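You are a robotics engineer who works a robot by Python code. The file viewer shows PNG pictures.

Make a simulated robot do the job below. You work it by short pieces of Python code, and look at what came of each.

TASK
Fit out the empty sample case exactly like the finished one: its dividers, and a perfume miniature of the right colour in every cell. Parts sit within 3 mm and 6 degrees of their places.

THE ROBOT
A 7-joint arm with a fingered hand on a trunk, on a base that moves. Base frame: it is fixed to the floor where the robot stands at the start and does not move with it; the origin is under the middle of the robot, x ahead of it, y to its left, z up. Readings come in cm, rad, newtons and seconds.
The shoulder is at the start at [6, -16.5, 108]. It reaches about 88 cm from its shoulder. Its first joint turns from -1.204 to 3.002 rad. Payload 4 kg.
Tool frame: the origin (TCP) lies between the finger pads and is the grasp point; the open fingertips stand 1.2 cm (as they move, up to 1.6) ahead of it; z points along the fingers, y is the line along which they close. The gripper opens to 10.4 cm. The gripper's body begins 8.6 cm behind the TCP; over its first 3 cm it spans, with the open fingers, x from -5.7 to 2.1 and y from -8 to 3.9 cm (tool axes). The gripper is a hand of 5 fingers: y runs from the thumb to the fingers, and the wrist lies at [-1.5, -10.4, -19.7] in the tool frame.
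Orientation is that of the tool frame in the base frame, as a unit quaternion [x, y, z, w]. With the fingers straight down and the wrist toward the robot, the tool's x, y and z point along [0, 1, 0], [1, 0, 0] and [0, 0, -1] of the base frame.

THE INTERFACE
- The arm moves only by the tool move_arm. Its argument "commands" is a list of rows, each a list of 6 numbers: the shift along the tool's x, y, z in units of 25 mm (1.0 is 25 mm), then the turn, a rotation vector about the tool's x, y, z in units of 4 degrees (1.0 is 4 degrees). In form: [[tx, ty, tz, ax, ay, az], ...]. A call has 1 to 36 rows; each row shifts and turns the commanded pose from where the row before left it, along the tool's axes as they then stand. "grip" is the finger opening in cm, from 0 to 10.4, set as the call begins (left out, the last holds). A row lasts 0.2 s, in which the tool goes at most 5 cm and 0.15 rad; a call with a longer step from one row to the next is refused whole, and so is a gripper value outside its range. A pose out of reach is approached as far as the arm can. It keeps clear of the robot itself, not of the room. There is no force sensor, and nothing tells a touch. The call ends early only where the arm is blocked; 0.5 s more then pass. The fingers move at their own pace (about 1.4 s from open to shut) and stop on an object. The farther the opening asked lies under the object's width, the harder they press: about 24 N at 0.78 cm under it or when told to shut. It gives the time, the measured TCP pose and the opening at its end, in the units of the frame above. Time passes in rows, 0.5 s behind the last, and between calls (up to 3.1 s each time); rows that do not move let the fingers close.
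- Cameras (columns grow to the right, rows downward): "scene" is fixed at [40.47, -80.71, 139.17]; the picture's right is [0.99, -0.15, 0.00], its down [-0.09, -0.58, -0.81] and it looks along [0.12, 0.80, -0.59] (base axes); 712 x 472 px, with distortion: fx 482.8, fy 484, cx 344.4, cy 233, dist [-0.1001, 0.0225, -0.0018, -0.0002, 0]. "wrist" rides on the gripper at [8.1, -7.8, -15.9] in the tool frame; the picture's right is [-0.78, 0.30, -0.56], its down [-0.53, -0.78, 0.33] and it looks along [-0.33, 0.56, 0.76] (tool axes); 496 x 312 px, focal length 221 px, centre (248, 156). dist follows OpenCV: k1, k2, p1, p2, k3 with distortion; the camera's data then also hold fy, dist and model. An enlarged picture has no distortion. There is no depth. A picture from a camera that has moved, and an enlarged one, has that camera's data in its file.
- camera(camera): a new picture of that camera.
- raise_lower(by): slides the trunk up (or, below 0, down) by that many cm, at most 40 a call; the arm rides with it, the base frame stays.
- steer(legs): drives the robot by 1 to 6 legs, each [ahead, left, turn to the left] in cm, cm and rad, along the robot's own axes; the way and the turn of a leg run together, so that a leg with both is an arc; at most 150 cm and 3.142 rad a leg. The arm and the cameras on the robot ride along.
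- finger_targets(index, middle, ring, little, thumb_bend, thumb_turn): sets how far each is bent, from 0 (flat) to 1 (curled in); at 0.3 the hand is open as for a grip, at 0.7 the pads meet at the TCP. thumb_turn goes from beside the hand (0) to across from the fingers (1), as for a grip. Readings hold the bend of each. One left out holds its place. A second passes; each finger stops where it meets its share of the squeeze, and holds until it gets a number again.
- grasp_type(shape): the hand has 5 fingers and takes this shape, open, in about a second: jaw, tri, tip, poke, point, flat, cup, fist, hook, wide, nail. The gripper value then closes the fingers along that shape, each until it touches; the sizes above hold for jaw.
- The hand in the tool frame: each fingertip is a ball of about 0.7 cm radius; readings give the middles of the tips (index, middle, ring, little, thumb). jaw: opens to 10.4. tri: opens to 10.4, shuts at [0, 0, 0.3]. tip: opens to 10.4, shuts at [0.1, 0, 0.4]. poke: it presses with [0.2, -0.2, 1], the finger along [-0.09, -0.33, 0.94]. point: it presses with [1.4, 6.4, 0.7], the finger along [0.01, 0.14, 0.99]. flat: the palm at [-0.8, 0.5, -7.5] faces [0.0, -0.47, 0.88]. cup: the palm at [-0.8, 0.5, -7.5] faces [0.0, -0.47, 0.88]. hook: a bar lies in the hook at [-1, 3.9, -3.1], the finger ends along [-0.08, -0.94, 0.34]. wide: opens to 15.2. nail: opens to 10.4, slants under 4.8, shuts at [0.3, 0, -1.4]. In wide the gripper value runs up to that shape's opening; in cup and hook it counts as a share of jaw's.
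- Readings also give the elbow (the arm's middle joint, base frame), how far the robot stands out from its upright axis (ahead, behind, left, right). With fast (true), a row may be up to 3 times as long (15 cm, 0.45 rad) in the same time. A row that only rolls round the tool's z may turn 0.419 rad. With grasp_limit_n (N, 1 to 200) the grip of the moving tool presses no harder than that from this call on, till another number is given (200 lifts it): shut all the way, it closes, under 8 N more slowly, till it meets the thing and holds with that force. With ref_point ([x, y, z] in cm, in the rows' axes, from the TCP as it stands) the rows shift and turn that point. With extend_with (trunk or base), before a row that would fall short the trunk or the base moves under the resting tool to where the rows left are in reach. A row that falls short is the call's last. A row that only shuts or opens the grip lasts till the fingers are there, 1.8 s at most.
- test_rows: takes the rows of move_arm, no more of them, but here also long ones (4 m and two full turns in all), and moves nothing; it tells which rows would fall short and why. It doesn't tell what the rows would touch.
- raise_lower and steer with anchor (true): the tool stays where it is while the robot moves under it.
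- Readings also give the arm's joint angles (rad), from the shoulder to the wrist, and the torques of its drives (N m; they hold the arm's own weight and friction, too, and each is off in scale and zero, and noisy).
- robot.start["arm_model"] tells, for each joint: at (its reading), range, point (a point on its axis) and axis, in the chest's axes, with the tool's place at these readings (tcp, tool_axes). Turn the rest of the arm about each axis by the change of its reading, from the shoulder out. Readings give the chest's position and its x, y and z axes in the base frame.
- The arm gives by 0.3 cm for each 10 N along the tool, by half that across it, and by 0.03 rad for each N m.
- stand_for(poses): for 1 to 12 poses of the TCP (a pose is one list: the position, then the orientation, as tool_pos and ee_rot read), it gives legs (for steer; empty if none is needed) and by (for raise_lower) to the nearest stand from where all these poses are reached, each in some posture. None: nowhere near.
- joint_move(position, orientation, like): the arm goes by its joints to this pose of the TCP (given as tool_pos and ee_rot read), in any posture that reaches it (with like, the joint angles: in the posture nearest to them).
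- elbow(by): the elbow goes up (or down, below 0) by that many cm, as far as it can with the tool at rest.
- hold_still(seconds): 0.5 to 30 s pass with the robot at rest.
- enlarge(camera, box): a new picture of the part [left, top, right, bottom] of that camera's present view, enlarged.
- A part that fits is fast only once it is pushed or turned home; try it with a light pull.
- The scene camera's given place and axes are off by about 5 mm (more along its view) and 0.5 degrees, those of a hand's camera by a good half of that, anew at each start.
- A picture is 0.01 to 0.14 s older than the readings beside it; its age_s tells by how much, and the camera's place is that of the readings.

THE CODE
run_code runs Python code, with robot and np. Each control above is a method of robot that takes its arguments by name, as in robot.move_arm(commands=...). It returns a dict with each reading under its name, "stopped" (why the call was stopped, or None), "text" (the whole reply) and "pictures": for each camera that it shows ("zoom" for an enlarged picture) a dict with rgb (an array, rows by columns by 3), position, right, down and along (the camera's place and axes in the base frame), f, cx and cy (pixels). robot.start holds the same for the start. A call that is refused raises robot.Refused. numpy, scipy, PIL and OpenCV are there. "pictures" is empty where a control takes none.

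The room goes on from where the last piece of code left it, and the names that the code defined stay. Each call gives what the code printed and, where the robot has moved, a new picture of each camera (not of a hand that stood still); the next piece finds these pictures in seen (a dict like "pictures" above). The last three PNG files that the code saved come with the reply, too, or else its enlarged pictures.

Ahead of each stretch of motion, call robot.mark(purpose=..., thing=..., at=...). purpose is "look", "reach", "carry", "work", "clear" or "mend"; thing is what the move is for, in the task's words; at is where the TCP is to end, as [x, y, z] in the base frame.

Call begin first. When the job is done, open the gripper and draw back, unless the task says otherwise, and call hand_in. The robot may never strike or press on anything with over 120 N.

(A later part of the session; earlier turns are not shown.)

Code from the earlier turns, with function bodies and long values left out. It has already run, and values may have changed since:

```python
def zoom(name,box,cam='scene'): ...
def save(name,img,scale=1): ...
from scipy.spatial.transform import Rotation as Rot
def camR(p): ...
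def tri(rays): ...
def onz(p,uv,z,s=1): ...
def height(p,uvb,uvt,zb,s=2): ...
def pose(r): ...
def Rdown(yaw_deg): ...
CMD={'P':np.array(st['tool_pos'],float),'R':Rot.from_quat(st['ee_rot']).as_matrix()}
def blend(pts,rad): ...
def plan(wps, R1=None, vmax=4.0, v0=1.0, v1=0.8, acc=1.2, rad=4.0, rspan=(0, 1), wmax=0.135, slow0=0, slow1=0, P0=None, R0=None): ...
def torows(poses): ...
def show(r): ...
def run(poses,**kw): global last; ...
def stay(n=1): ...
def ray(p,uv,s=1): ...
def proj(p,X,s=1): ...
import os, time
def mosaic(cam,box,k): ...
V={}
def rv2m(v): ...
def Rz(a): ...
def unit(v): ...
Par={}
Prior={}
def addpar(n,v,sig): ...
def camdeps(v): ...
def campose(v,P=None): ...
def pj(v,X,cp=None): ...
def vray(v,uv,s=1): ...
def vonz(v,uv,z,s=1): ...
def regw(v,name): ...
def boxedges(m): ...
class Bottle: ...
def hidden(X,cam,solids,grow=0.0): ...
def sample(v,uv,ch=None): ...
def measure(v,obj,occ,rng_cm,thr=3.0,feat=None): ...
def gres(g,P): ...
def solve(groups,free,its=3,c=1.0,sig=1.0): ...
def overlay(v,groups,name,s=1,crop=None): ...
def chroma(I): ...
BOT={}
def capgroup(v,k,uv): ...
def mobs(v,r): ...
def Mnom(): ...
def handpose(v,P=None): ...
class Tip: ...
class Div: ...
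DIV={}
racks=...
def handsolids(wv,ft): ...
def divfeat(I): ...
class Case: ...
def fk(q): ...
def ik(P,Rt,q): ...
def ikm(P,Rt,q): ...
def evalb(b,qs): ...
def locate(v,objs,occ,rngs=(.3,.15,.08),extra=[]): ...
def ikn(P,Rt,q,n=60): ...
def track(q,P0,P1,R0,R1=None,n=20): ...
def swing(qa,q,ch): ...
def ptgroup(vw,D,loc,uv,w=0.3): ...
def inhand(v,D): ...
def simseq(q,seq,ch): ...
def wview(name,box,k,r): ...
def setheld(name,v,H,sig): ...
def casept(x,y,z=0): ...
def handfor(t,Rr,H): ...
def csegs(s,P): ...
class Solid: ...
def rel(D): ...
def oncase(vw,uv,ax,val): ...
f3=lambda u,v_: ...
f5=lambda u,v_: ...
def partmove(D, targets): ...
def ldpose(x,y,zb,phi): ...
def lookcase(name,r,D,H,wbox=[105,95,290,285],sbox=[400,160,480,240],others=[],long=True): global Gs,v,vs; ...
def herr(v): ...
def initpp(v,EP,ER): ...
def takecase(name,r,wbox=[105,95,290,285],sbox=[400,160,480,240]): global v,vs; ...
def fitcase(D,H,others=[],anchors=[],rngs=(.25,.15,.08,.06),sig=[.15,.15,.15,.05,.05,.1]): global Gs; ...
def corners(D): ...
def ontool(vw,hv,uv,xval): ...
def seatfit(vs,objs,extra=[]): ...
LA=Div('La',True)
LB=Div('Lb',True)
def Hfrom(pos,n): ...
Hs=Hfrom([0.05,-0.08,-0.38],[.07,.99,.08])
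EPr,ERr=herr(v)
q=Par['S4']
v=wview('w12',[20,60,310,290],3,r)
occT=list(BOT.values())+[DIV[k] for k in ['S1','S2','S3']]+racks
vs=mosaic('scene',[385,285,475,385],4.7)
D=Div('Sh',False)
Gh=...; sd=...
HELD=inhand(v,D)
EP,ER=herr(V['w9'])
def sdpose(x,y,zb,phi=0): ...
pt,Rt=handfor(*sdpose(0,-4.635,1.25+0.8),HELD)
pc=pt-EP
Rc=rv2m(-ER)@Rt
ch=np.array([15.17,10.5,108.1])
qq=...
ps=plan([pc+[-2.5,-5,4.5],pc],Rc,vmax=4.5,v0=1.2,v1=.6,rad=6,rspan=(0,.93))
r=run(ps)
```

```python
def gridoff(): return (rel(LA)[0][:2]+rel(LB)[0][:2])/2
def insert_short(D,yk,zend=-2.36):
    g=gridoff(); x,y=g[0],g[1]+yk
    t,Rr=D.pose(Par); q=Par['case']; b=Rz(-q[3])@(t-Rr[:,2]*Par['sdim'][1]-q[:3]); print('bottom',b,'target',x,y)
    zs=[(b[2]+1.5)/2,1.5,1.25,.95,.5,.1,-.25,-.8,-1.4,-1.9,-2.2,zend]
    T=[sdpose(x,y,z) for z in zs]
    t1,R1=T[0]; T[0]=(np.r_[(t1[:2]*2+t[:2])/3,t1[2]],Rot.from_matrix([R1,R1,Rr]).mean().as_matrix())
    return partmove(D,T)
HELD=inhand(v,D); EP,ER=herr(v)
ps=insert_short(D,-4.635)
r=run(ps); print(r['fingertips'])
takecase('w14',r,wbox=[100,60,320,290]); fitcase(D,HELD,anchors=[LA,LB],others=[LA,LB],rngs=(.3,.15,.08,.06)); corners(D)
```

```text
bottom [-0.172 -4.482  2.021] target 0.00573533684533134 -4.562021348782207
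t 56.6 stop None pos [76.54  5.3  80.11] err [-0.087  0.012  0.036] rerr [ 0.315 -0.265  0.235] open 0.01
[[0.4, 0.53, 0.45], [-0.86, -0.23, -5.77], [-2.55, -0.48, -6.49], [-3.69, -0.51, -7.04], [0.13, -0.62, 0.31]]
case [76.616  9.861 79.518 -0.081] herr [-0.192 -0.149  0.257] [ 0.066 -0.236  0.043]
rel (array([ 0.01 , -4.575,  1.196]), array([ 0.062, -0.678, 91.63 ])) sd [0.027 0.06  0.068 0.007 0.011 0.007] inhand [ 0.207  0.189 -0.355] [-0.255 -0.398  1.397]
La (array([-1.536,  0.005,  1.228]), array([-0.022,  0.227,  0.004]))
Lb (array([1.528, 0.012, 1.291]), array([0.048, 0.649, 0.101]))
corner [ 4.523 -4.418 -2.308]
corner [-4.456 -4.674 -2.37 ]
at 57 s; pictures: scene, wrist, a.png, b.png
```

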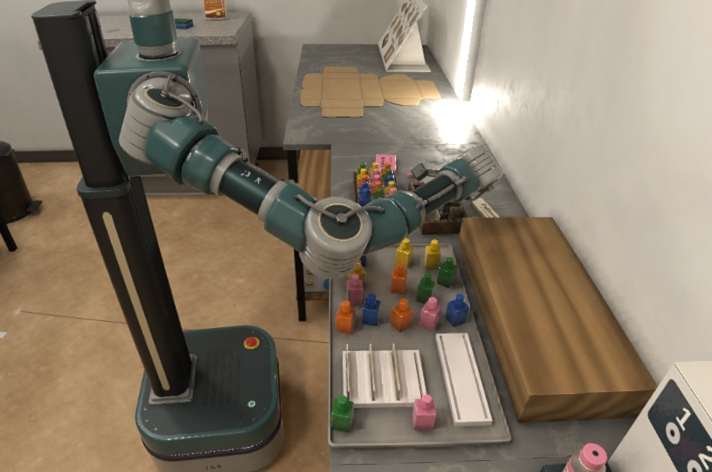

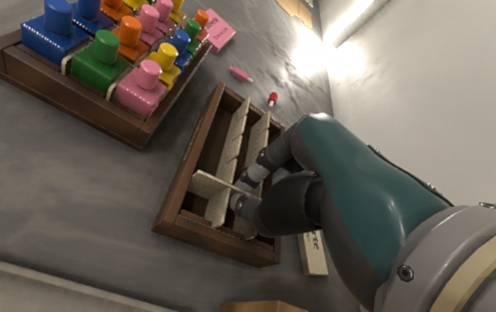

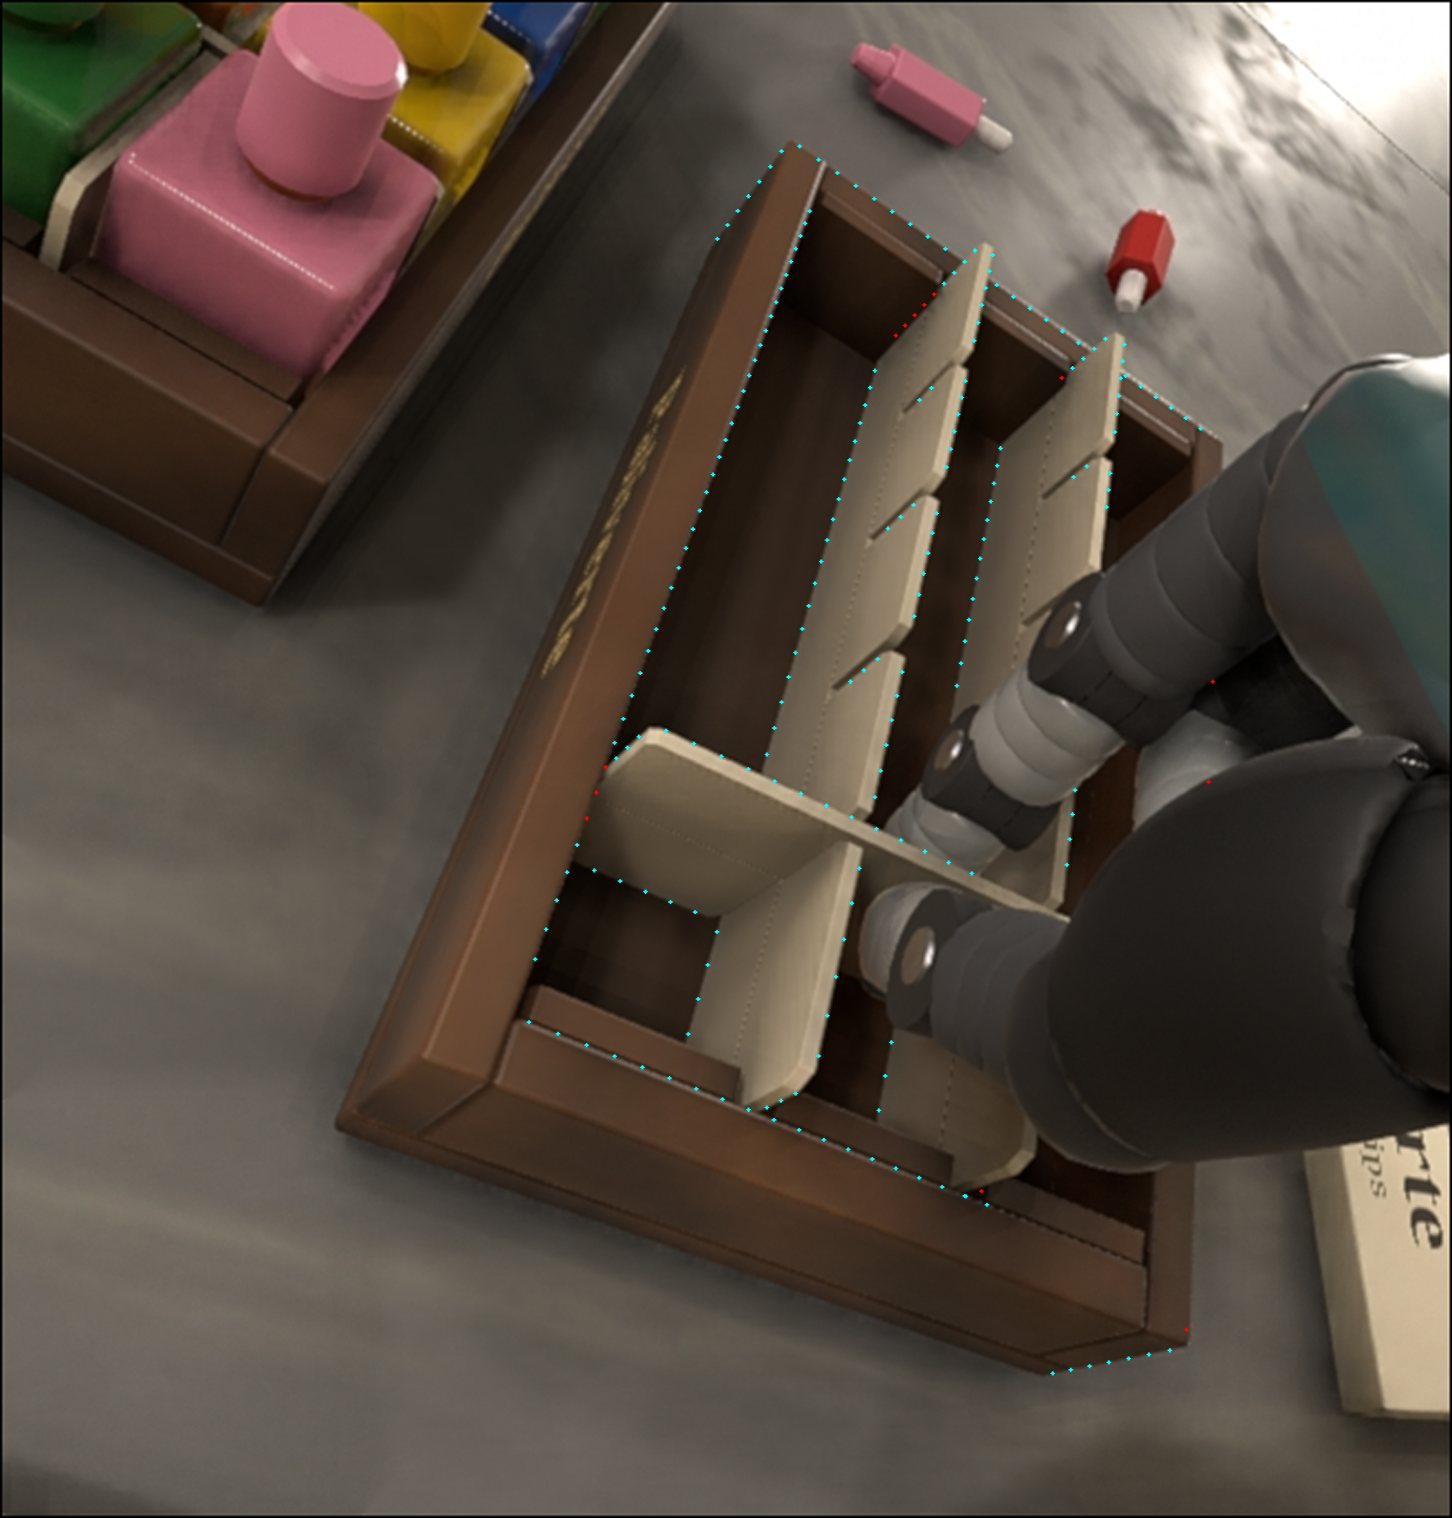

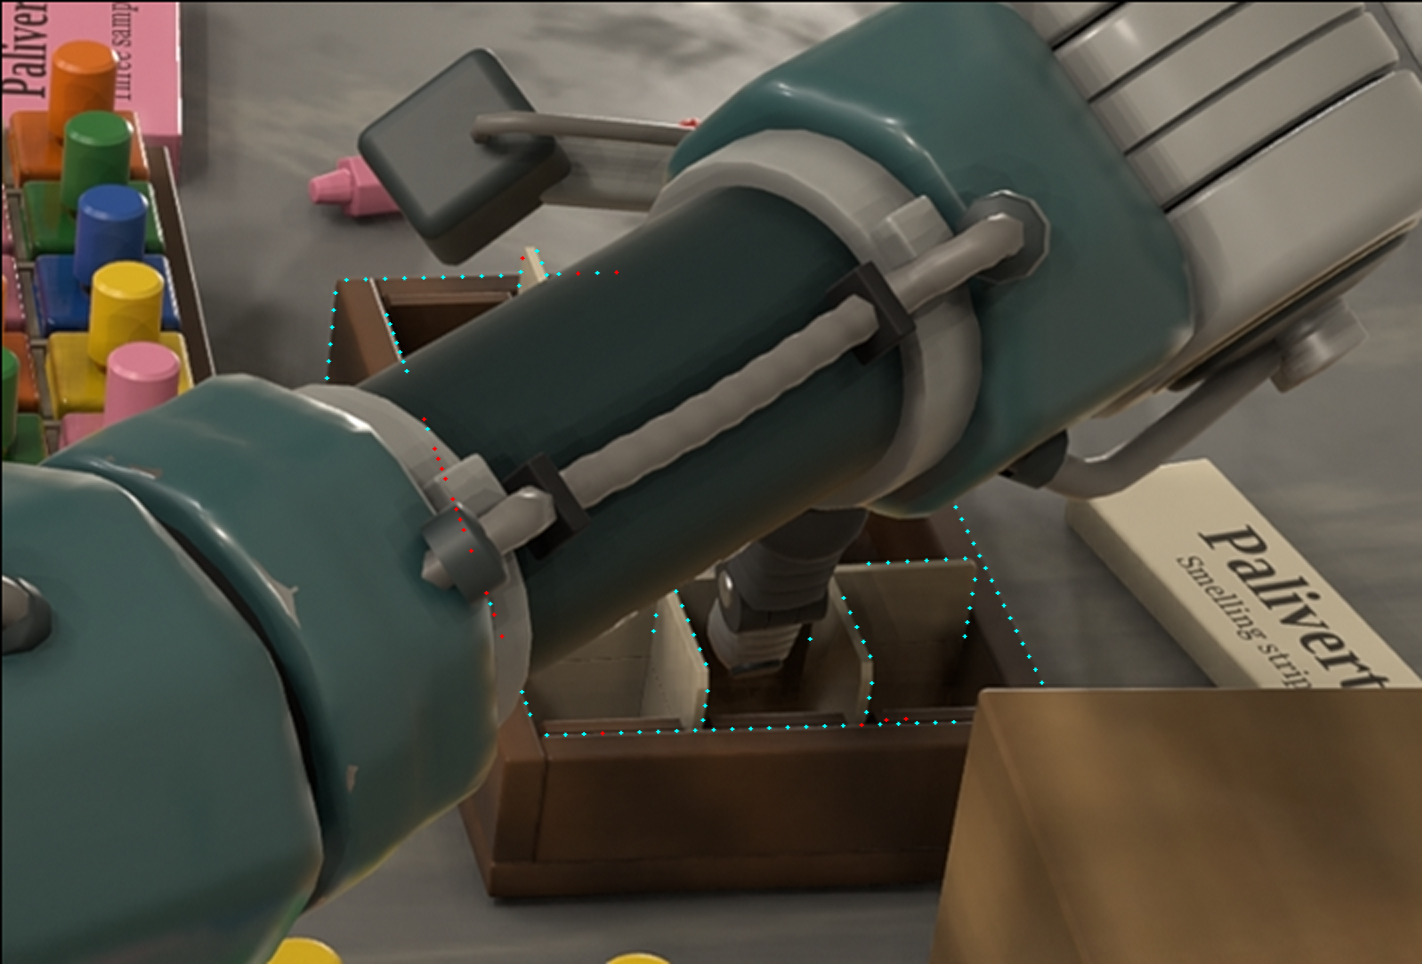

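```python
def armsolids(r):
    P,Rm=pose(r); el=np.array(r['elbow']); wr=P+Rm@np.array([-1.5,-10.4,-19.7]); cam=P+Rm@np.array([8.6,-8.5,-17])
    sh=np.array(r['chest position'])+[6,-16.1,0]
    return [('cap',el,wr,4.2),('cap',el,el+(wr-el)*.3,7.0),('cap',wr,wr+(el-wr)*.12,5.8),('cap',cam,wr,2.6),('cap',sh,el,6.5)]
def takecase(name,r,wbox=[105,95,290,285],sbox=[400,160,480,240]):
    global v,vs
    v=wview(name,wbox,3,r); vs=mosaic('scene',sbox,6); V['s'+name]=vs; vs['extra']=armsolids(r)
vr=mosaic('scene',[335,335,440,415],6)
def recheck(vr,objs,occ,sig):
    for o in objs:
        old=Par[o.name].copy(); Prior[o.name]=(old.copy(),np.array(sig))
        for rng in(.25,.12,.06):
            g=measure(vr,o,occ,rng,thr=2)
            if g: solve([g],[o.name],c=max(.7,rng*10))
        print(o.name,'moved',Par[o.name]-old,None if not g else len(g['idx']))
recheck(vr,[DIV[k] for k in['S1','S2','S3']],occT,[.2,.2,.003,.02,.002,.02])
SEAT=[]
def addseat(nm,yk):
    g=gridoff(); addpar(nm,[*casept(g[0],g[1]+yk,1.24),Par['case'][3]+np.pi/2,0,0],[.05,.05,.15,.02,.01,.02]); SEAT.append(Div(nm,False))
addseat('Sa',-4.635)
Hs=Hfrom([0.06,0.08,-0.40],[.083,.985,.14])
def fetch_short(key,label,prev,yk,name):
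    global r,EP,ER,D
    P0=CMD['P'].copy()
    robot.mark(purpose='clear',thing=prev,at=(P0+[0,0,3]).tolist())
    r=run(stay(1)+plan([P0+[0,0,3.0]],vmax=1.8,v0=.5,v1=1.5),grip=1.0)
    q=Par[key]; pt,Rt=handfor(q[:3],Rz(q[3]),Hs); pc=pt-EPr; Rc=rv2m(-ERr)@Rt
    robot.mark(purpose='reach',thing=label,at=pt.tolist())
    ps=plan([CMD['P']+[-1,-2,4],pc+[0,0,7.5],pc],Rc,vmax=4.5,v0=1.5,v1=.7,slow1=.8,rad=[4,5],rspan=(0.02,.9))
    r=run(ps)
    if r['stopped'] or np.abs(np.array(r['tool_pos'])-pc).max()>0.45: print('check!'); return
    r=run(stay(1),grip=0); print(r['fingertips'][0],r['fingertips'][4])
    pt,Rt=handfor(*sdpose(0,yk,1.25+0.8),Hs); pc=pt-EP; Rc=rv2m(-ER)@Rt
    robot.mark(purpose='carry',thing=label,at=(pt-[0,0,4.35]).tolist())
    ps=plan([CMD['P']+[0,0,8.5],pc+[-1.5,-4,4.3],pc],Rc,vmax=4.5,v0=.7,slow0=1.0,v1=.6,rad=[3.5,5],rspan=(.1,.94))
    r=run(ps); print(r['joint angles'],r['elbow'],r['fingertips'][0],r['fingertips'][4])
    takecase(name,r,wbox=[100,60,320,290]); fitcase(D,Hs,anchors=[LA,LB]+SEAT,others=[LA,LB]+SEAT,rngs=(.4,.25,.15,.08,.06)); corners(D)
EP,ER=herr(V['w13']); EP=EP+[.06,0,0]; EPr=np.array([-.1,0.0,.09]); ERr=np.radians([.08,-.1,-.05])
fetch_short('S3','second short divider','first short divider',-1.545,'w15')
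```

```text
S1 moved [0.005 0.042 0.    0.001 0.    0.   ] 42
S2 moved [-0.008 -0.052 -0.    -0.     0.     0.006] 42
S3 moved [ 0.003  0.01   0.     0.     0.    -0.004] 42
t 58.7 stop None pos [76.6   5.23 82.97] err [-0.027 -0.058 -0.104] rerr [ 0.211 -0.141  0.245] open 0.99
t 62.8 stop None pos [ 55.83 -35.59  79.61] err [ 0.023  0.055 -0.114] rerr [ 0.088 -0.15  -0.069] open 0.99
t 63.7 stop None pos [ 55.8  -35.59  79.58] err [-0.007  0.055 -0.144] rerr [ 0.093 -0.156 -0.157] open 0.0
[0.26, 0.5, 0.36] [-0.02, -0.77, 0.27]
t 67.9 stop None pos [76.62  8.42 84.44] err [-0.175 -0.002 -0.076] rerr [ 0.086 -0.118 -0.119] open 0.0
[1.196, 0.555, -1.082, 1.3, 1.752, -1.189, -0.834] [49.01, -21.87, 97.95] [0.2, 0.38, 0.44] [0.21, -0.66, 0.28]
case [76.624  9.839 79.519 -0.081] herr [-0.384 -0.308  0.128] [ 0.07  -0.009 -0.237]
rel (array([-0.205, -1.658,  5.571]), array([-0.328,  2.219, 80.209])) sd [0.02  0.04  0.03  0.007 0.006 0.006] inhand [ 0.144  0.129 -0.429] [ 1.134  1.71  -9.695]
La (array([-1.518,  0.019,  1.207]), array([-0.013,  0.741,  0.035]))
Lb (array([1.538, 0.076, 1.257]), array([0.091, 0.829, 0.065]))
Sa (array([-0.005, -4.581,  1.234]), array([ 0.335, -0.484, 91.672]))
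corner [ 4.136 -2.517  1.953]
corner [-4.714 -0.989  2.123]
at 68 s; pictures: scene, wrist, a.png, b.png
```

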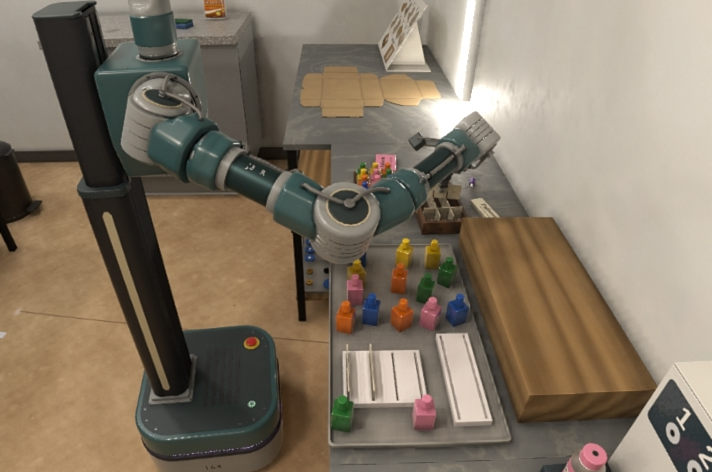

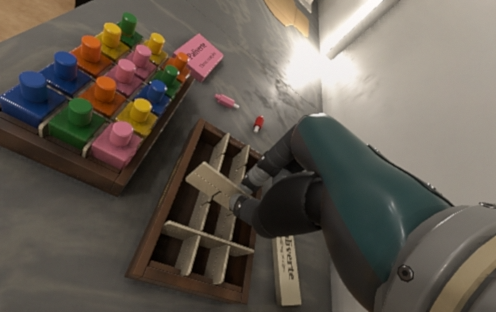

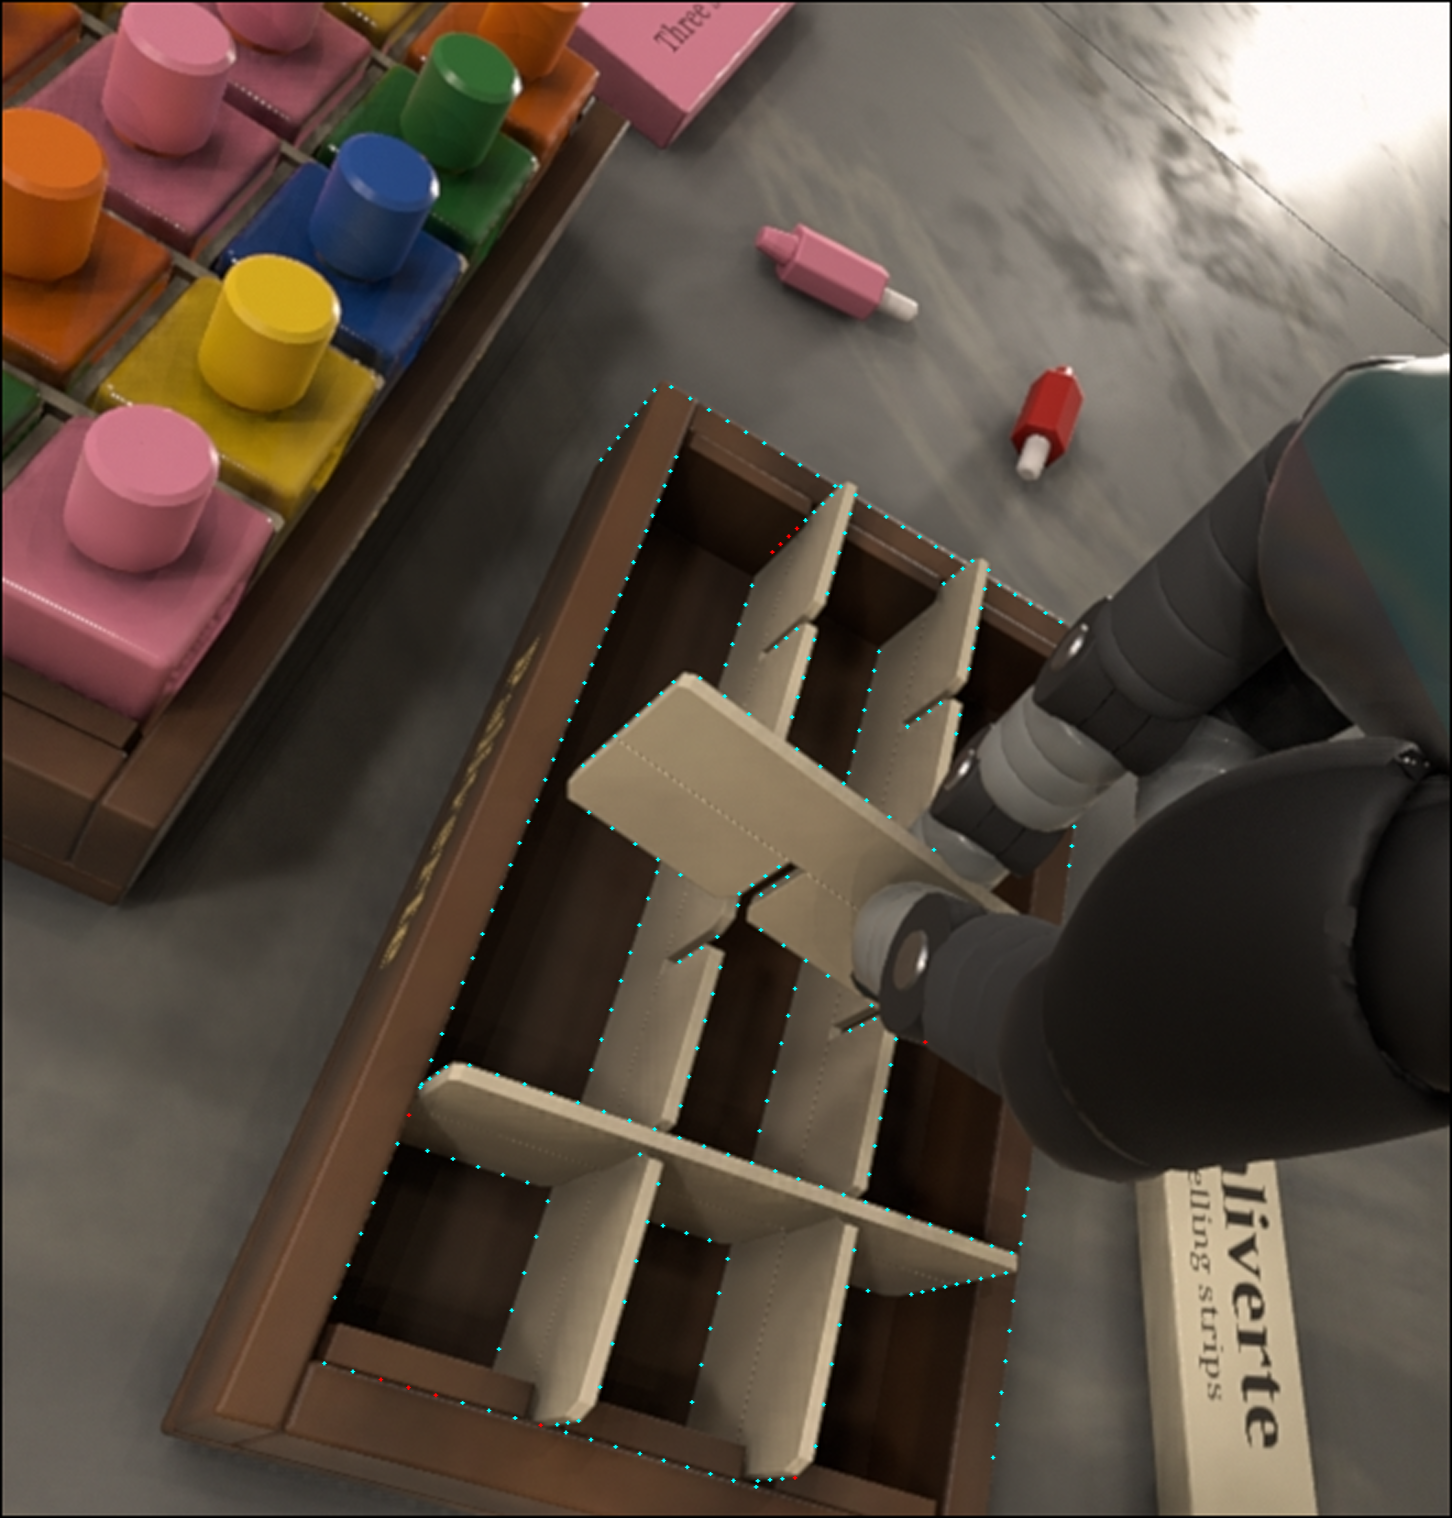

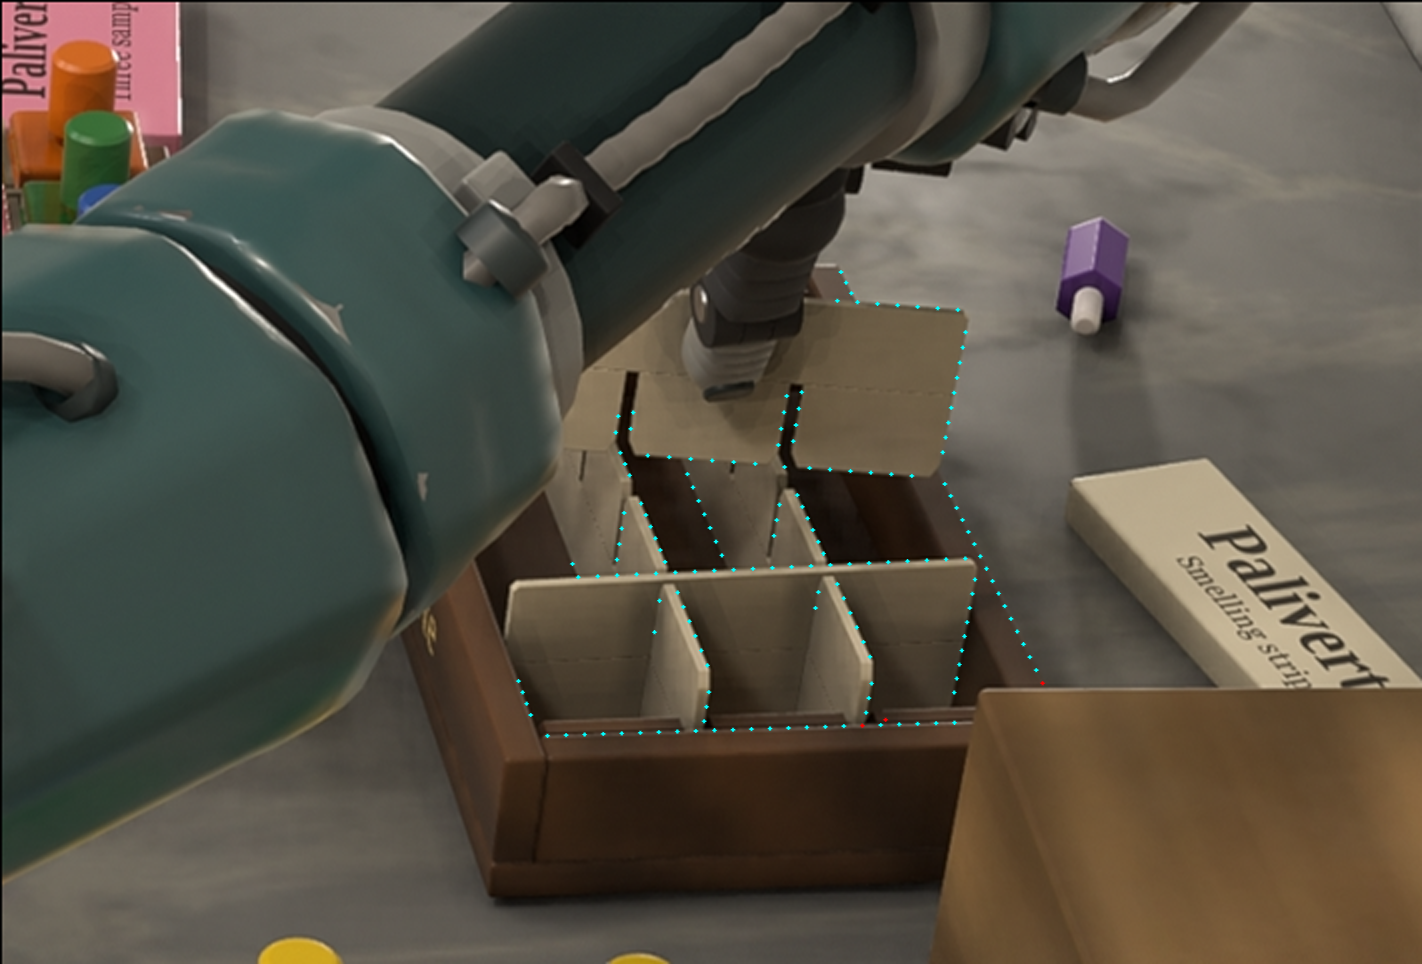

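```python
def interp_to(D,t1,R1,n):
    t,Rr=D.pose(Par); rv=Rot.from_matrix(Rr.T@R1).as_rotvec()
    return [(t+(t1-t)*u,Rr@rv2m(rv*u)) for u in (np.sin(np.linspace(0,np.pi/2,n+1)[1:])**1.3)]
HELD=inhand(v,D); EP,ER=herr(v); g=gridoff()
ps=partmove(D,interp_to(D,*sdpose(g[0],g[1]-1.545,1.6),3))
r=run(ps); print(r['fingertips'][0],r['fingertips'][4])
takecase('w16',r,wbox=[100,60,320,290]); fitcase(D,HELD,anchors=[LA,LB]+SEAT,others=[LA,LB]+SEAT,rngs=(.3,.15,.08,.06)); corners(D)
```

```text
t 68.9 stop None pos [76.92  8.71 84.14] err [-0.07   0.046  0.04 ] rerr [ 0.318  0.09  -0.09 ] open 0.0
[0.2, 0.38, 0.44] [0.16, -0.77, 0.36]
case [76.622  9.848 79.519 -0.08 ] herr [-0.236 -0.201  0.202] [ 0.268 -0.064 -0.307]
rel (array([ 0.101, -1.465,  5.2  ]), array([ 0.765, -1.626, 89.972])) sd [0.019 0.044 0.039 0.006 0.006 0.006] inhand [ 0.146 -0.009 -0.427] [-0.489 -1.325  0.101]
La (array([-1.524,  0.018,  1.21 ]), array([-0.076,  0.621, -0.007]))
Lb (array([1.527, 0.023, 1.267]), array([-0.002,  0.598,  0.044]))
Sa (array([-0.006, -4.58 ,  1.23 ]), array([ 0.338, -0.435, 91.66 ]))
corner [ 4.626 -1.373  1.709]
corner [-4.357 -1.369  1.623]
at 69 s; pictures: scene, wrist, a.png, b.png
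```

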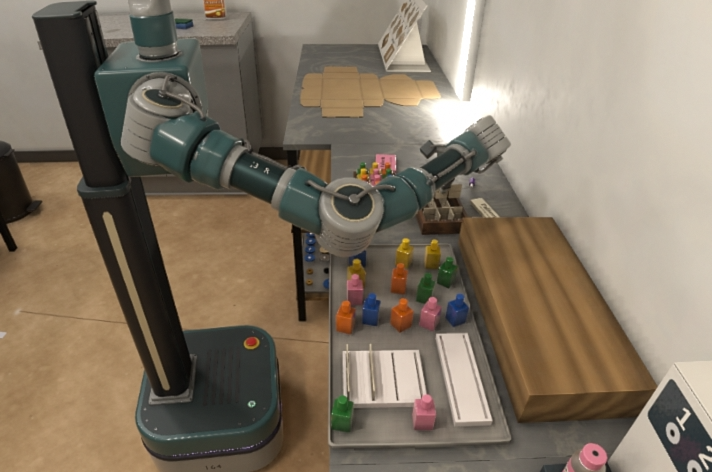

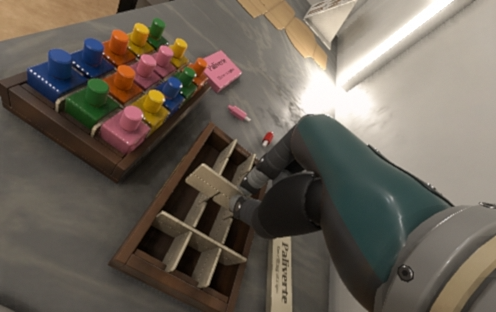

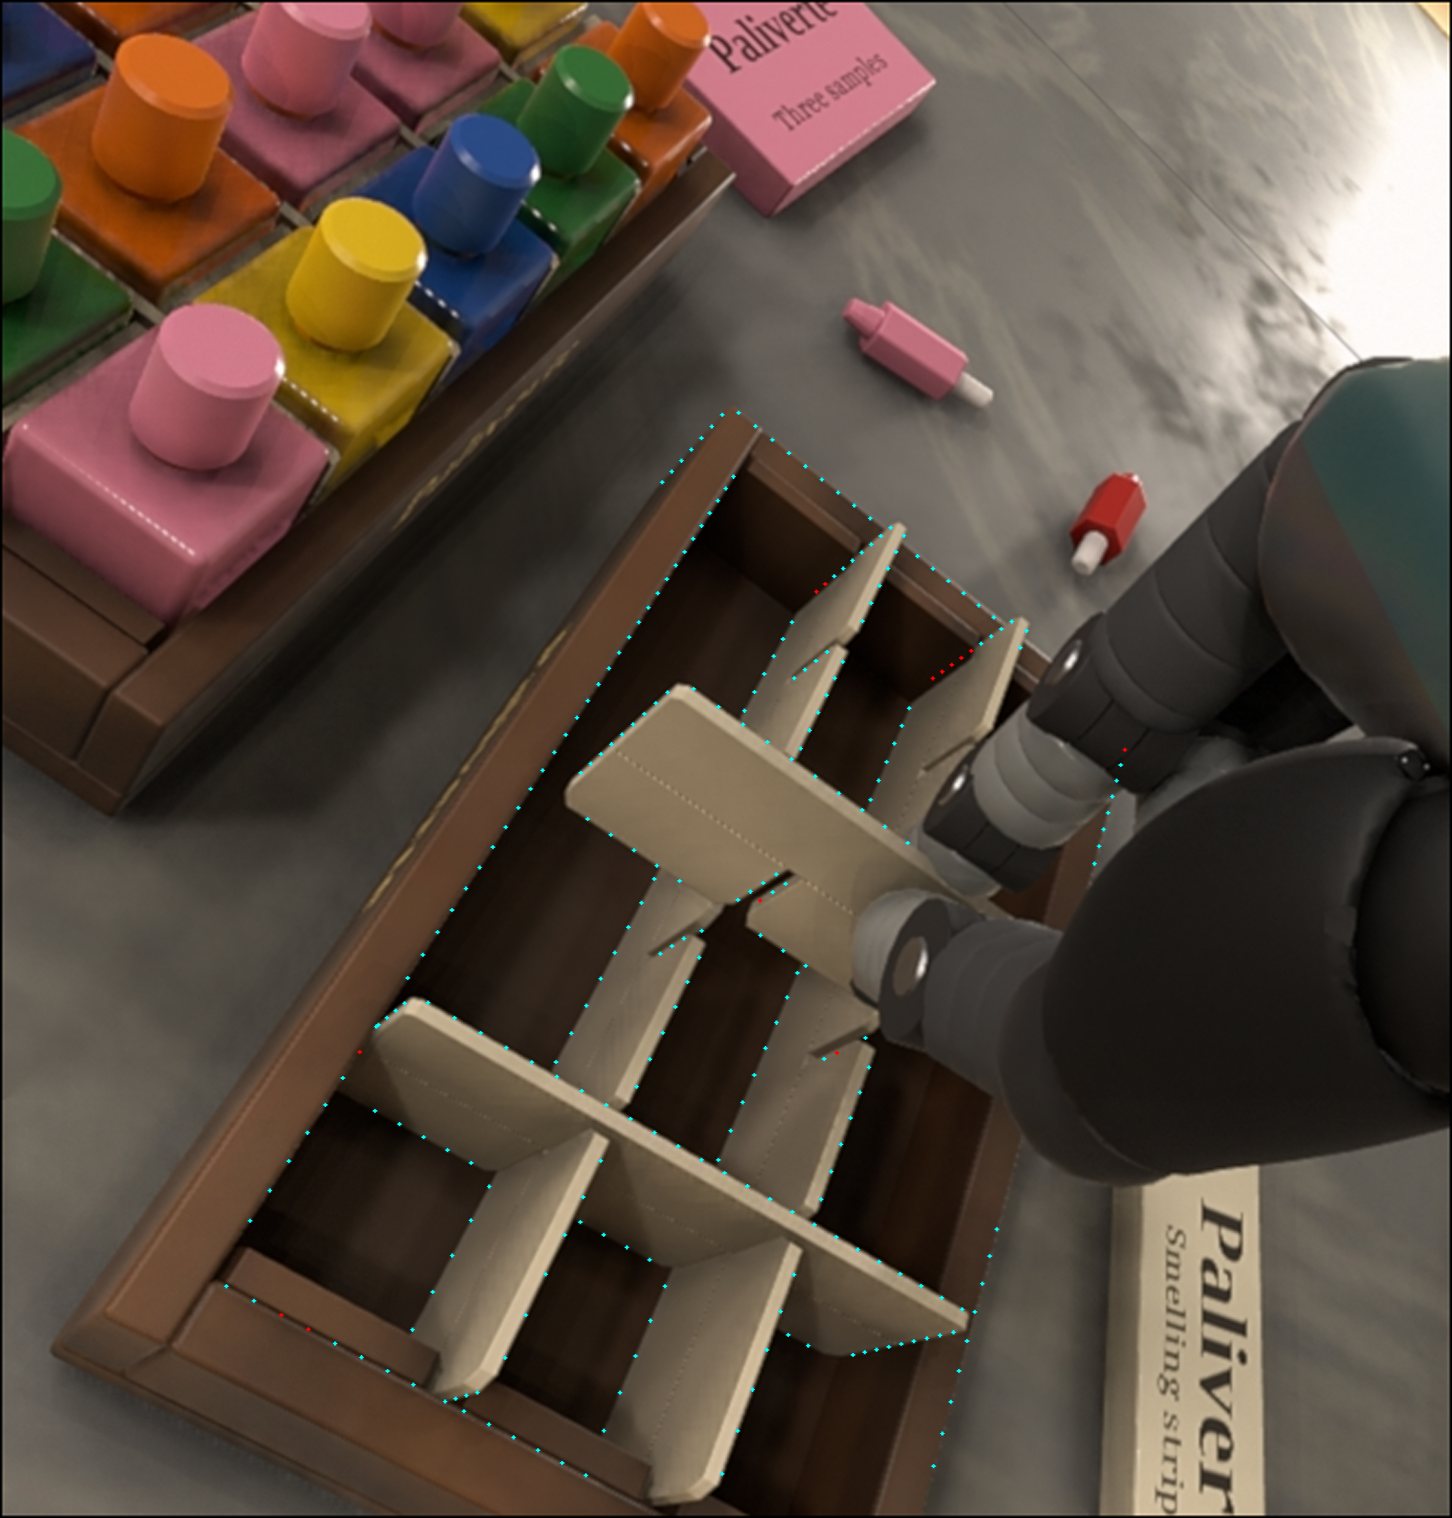

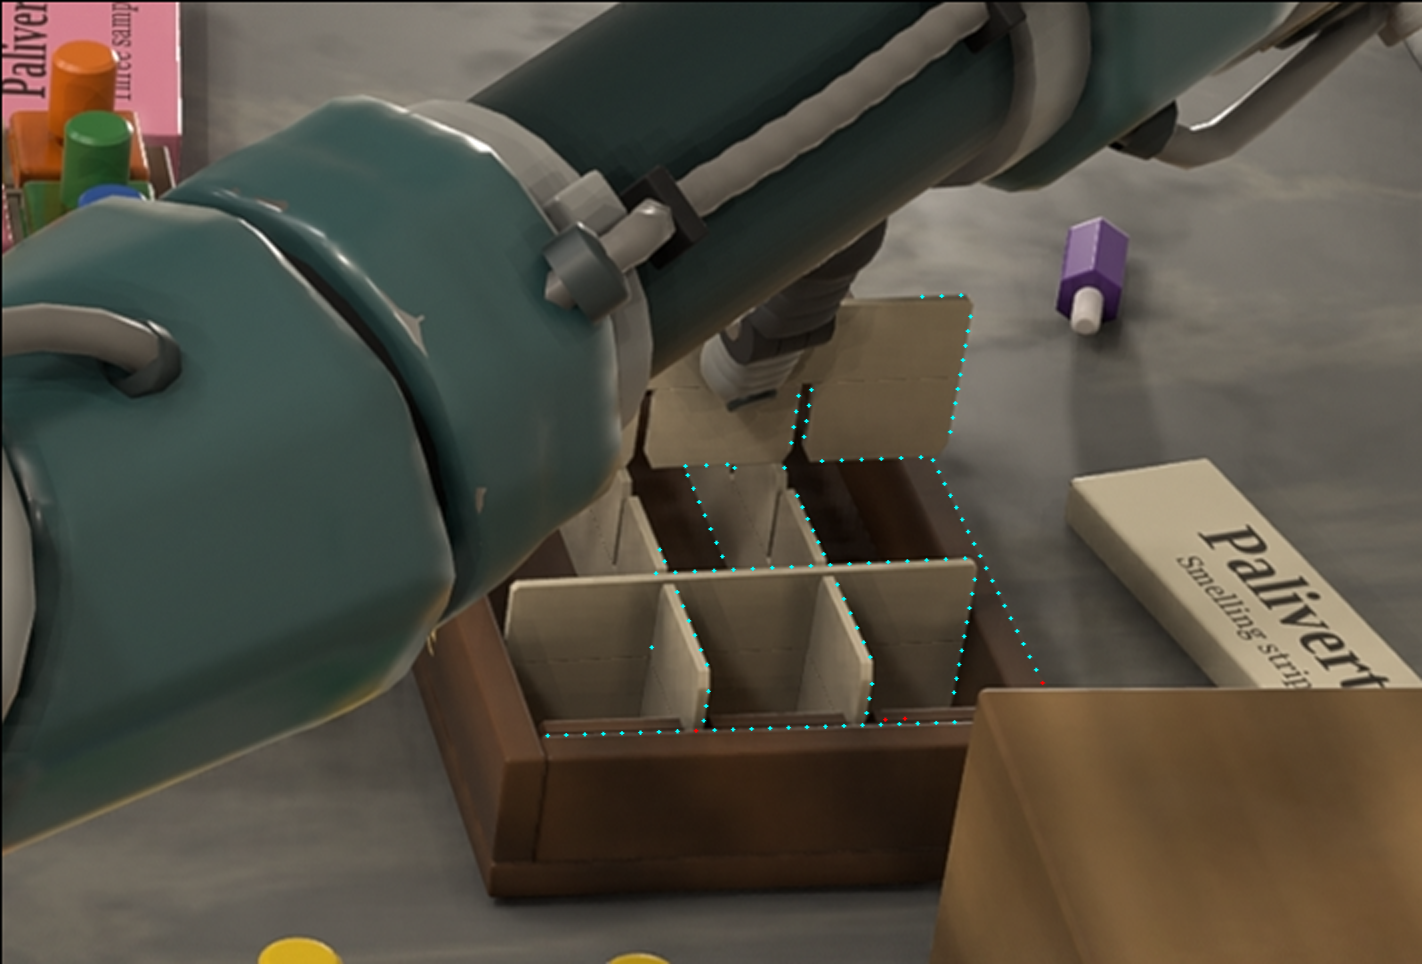

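```python
def insert_short(D,yk,zend=-2.38,dE=np.zeros(3)):
    g=gridoff(); x,y=g[0],g[1]+yk
    t,Rr=D.pose(Par); q=Par['case']; b=Rz(-q[3])@(t-Rr[:,2]*Par['sdim'][1]-q[:3]); print('bottom',b,'target',x,y)
    zs=[1.45,1.2,.85,.4,0,-.35,-.9,-1.5,-2.0,zend]
    T=[sdpose(x,y,z) for z in zs]
    if b[2]>1.75:
        t1,R1=sdpose(x,y,(b[2]+1.45)/2); T=[(np.r_[(t1[:2]*2+t[:2])/3,t1[2]],Rot.from_matrix([R1,R1,Rr]).mean().as_matrix())]+T
    return [(p-dE,R_) for p,R_ in partmove(D,T)]
HELD=inhand(v,D); EP,ER=herr(v)
r=run(insert_short(D,-1.545)); print(r['fingertips'][0],r['fingertips'][4])
takecase('w17',r,wbox=[100,60,320,290]); fitcase(D,HELD,anchors=[LA,LB]+SEAT,others=[LA,LB]+SEAT,rngs=(.3,.15,.08,.06)); corners(D)
os.remove('b.png')
```

```text
bottom [ 0.135 -1.371  1.666] target 0.0018681397462416705 -1.5243868130757428
t 71.2 stop None pos [76.86  8.62 80.08] err [-0.019  0.023  0.037] rerr [ 0.181 -0.146  0.15 ] open 0.0
[0.2, 0.38, 0.44] [0.08, -0.85, 0.33]
case [76.62   9.838 79.52  -0.08 ] herr [-0.202 -0.188  0.253] [ 0.039 -0.186 -0.034]
rel (array([ 0.052, -1.501,  1.22 ]), array([-0.604, -0.471, 91.404])) sd [0.023 0.073 0.081 0.014 0.018 0.009] inhand [ 0.125 -0.005 -0.448] [-0.553 -0.132  1.155]
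La (array([-1.476,  0.015,  1.22 ]), array([-0.075,  0.87 , -0.046]))
Lb (array([1.569, 0.069, 1.286]), array([0.192, 0.662, 0.088]))
Sa (array([ 0.002, -4.585,  1.24 ]), array([-0.452,  0.483, 90.566]))
corner [ 4.584 -1.395 -2.262]
corner [-4.395 -1.615 -2.368]
at 71 s; pictures: scene, wrist, a.png
```

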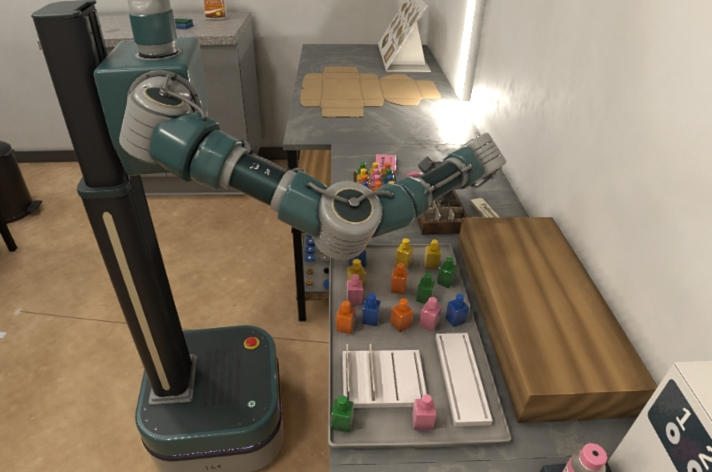

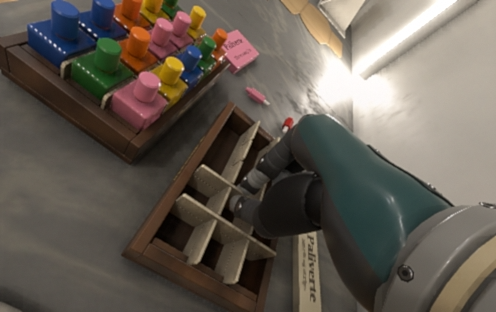

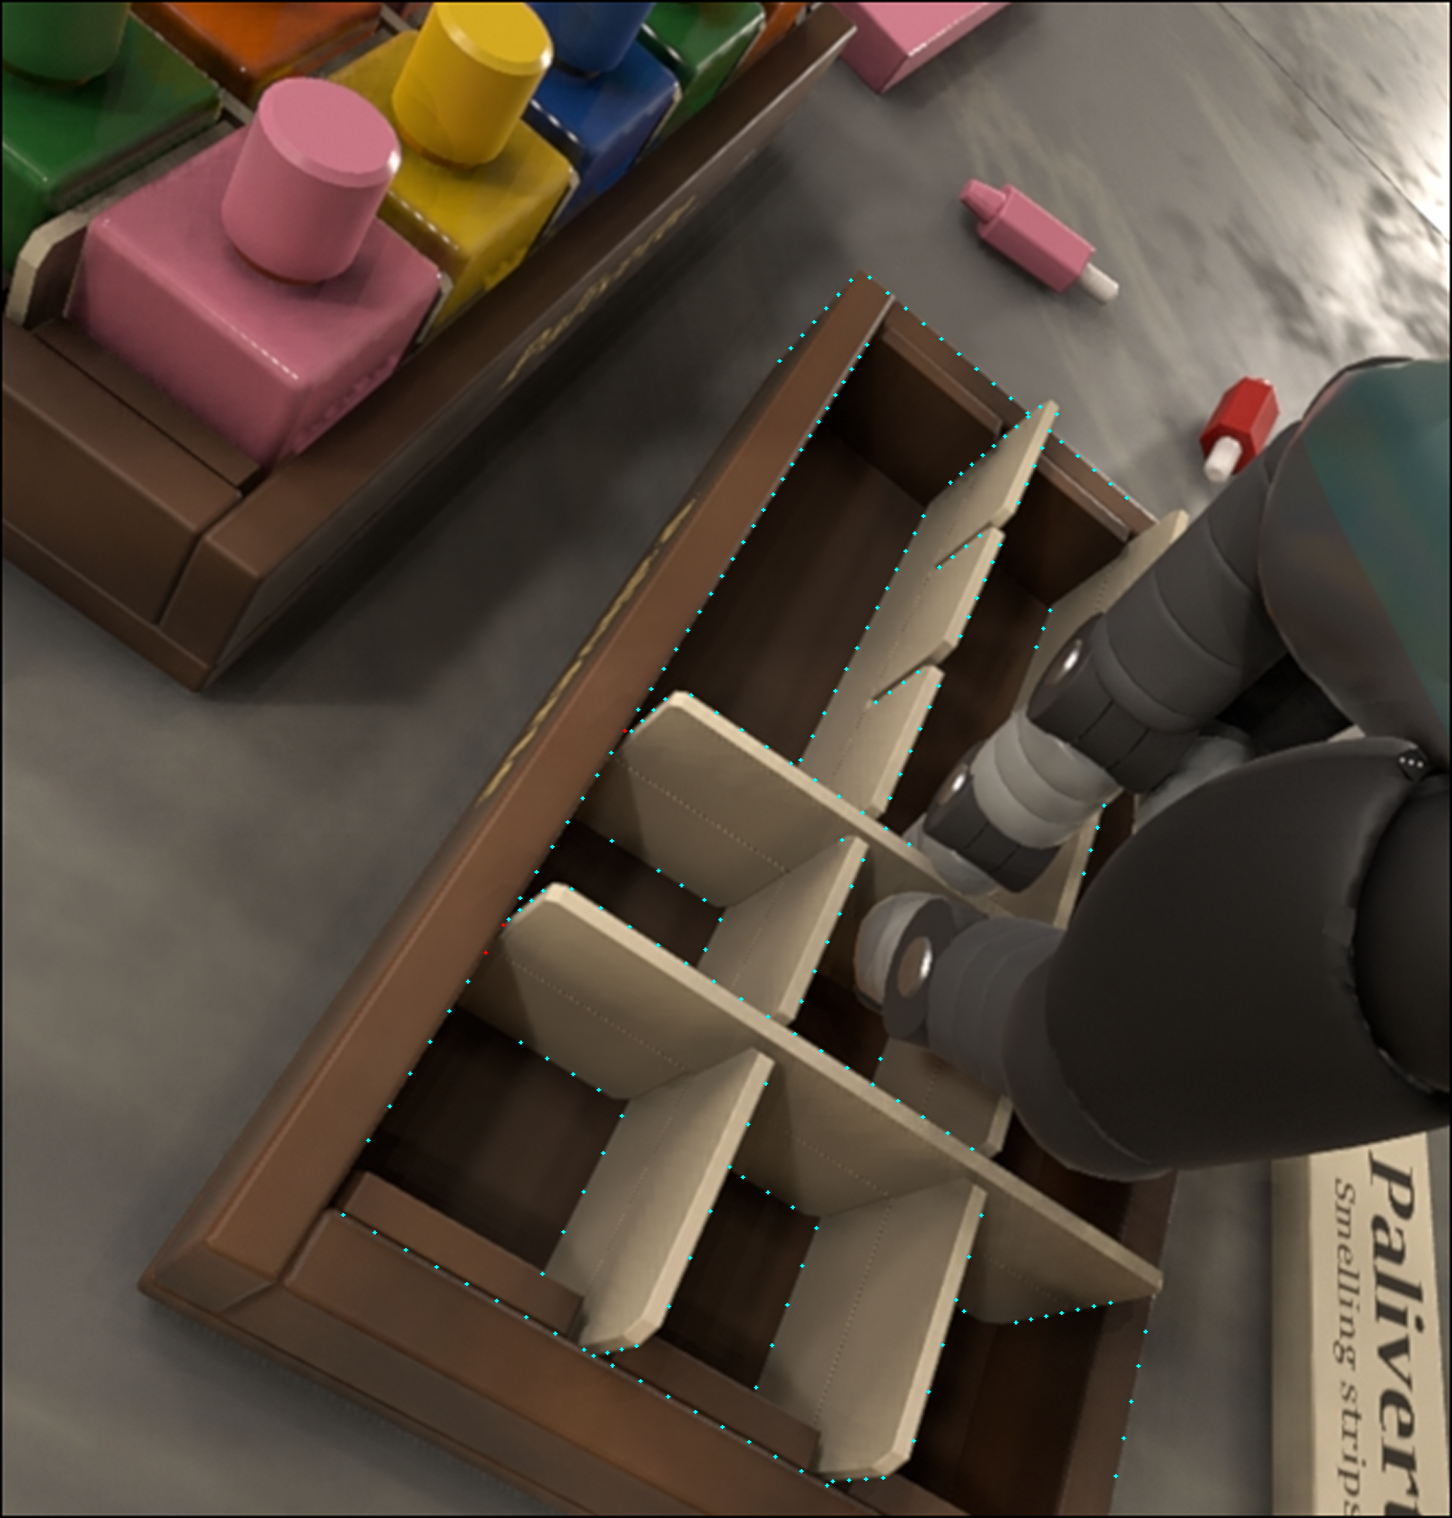

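```python
_ov=overlay
def overlay(v,groups,name,s=1,crop=None):
    if name=='b' and not SHOWB: return
    _ov(v,groups,name,min(s,1.4),crop)
SHOWB=False
addseat('Sb',-1.545)
EPS=np.array([-.21,-.18,.22]); ERS=np.radians([.1,-.15,-.1])
Hs=Hfrom([0.08,0.03,-0.40],[.03,.985,.14]); EP,ER=EPS.copy(),ERS.copy()
vr=mosaic('scene',[335,335,440,415],6); recheck(vr,[DIV[k] for k in['S1','S2']],list(BOT.values())+racks+[DIV['S1'],DIV['S2']],[.2,.2,.003,.02,.002,.02])
fetch_short('S2','third short divider','second short divider',1.545,'w18')
```

```text
S1 moved [ 0.003  0.024  0.    -0.     0.    -0.   ] 42
S2 moved [-0.005 -0.056 -0.     0.     0.     0.008] 42
t 73.3 stop None pos [76.94  8.75 82.88] err [ 0.061  0.153 -0.163] rerr [ 0.182 -0.261  0.142] open 1.1
t 77.5 stop None pos [ 52.02 -35.19  79.7 ] err [-0.158  0.14  -0.056] rerr [ 0.31  -0.153 -0.072] open 1.1
t 79.0 stop None pos [ 52.01 -35.2   79.71] err [-0.168  0.13  -0.046] rerr [ 0.23  -0.06   0.009] open 0.06
[0.09, 0.66, 0.44] [0.0, -0.53, 0.31]
t 83.5 stop None pos [77.06 11.46 84.28] err [ 0.026 -0.115 -0.204] rerr [-0.166  0.178 -0.084] open 0.05
[1.18, 0.449, -1.028, 1.225, 1.691, -1.241, -0.864] [50.3, -18.17, 96.92] [0.09, 0.66, 0.44] [0.0, -0.51, 0.15]
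case [76.623  9.861 79.519 -0.08 ] herr [-0.15  -0.282 -0.037] [ 0.006  0.016 -0.182]
rel (array([0.014, 1.616, 5.366]), array([-0.007,  0.196, 91.622])) sd [0.018 0.04  0.034 0.005 0.006 0.005] inhand [ 0.139  0.223 -0.411] [-0.04   0.025  1.676]
La (array([-1.494, -0.006,  1.23 ]), array([0.012, 0.6  , 0.018]))
Lb (array([ 1.586, -0.007,  1.236]), array([0.003, 0.642, 0.099]))
Sa (array([ 0.017, -4.648,  1.237]), array([ 0.542, -0.549, 90.055]))
Sb (array([ 0.048, -1.548,  1.236]), array([-0.527,  0.37 , 90.912]))
corner [4.496 1.735 1.822]
corner [-4.483  1.481  1.841]
at 84 s; pictures: scene, wrist, a.png
```

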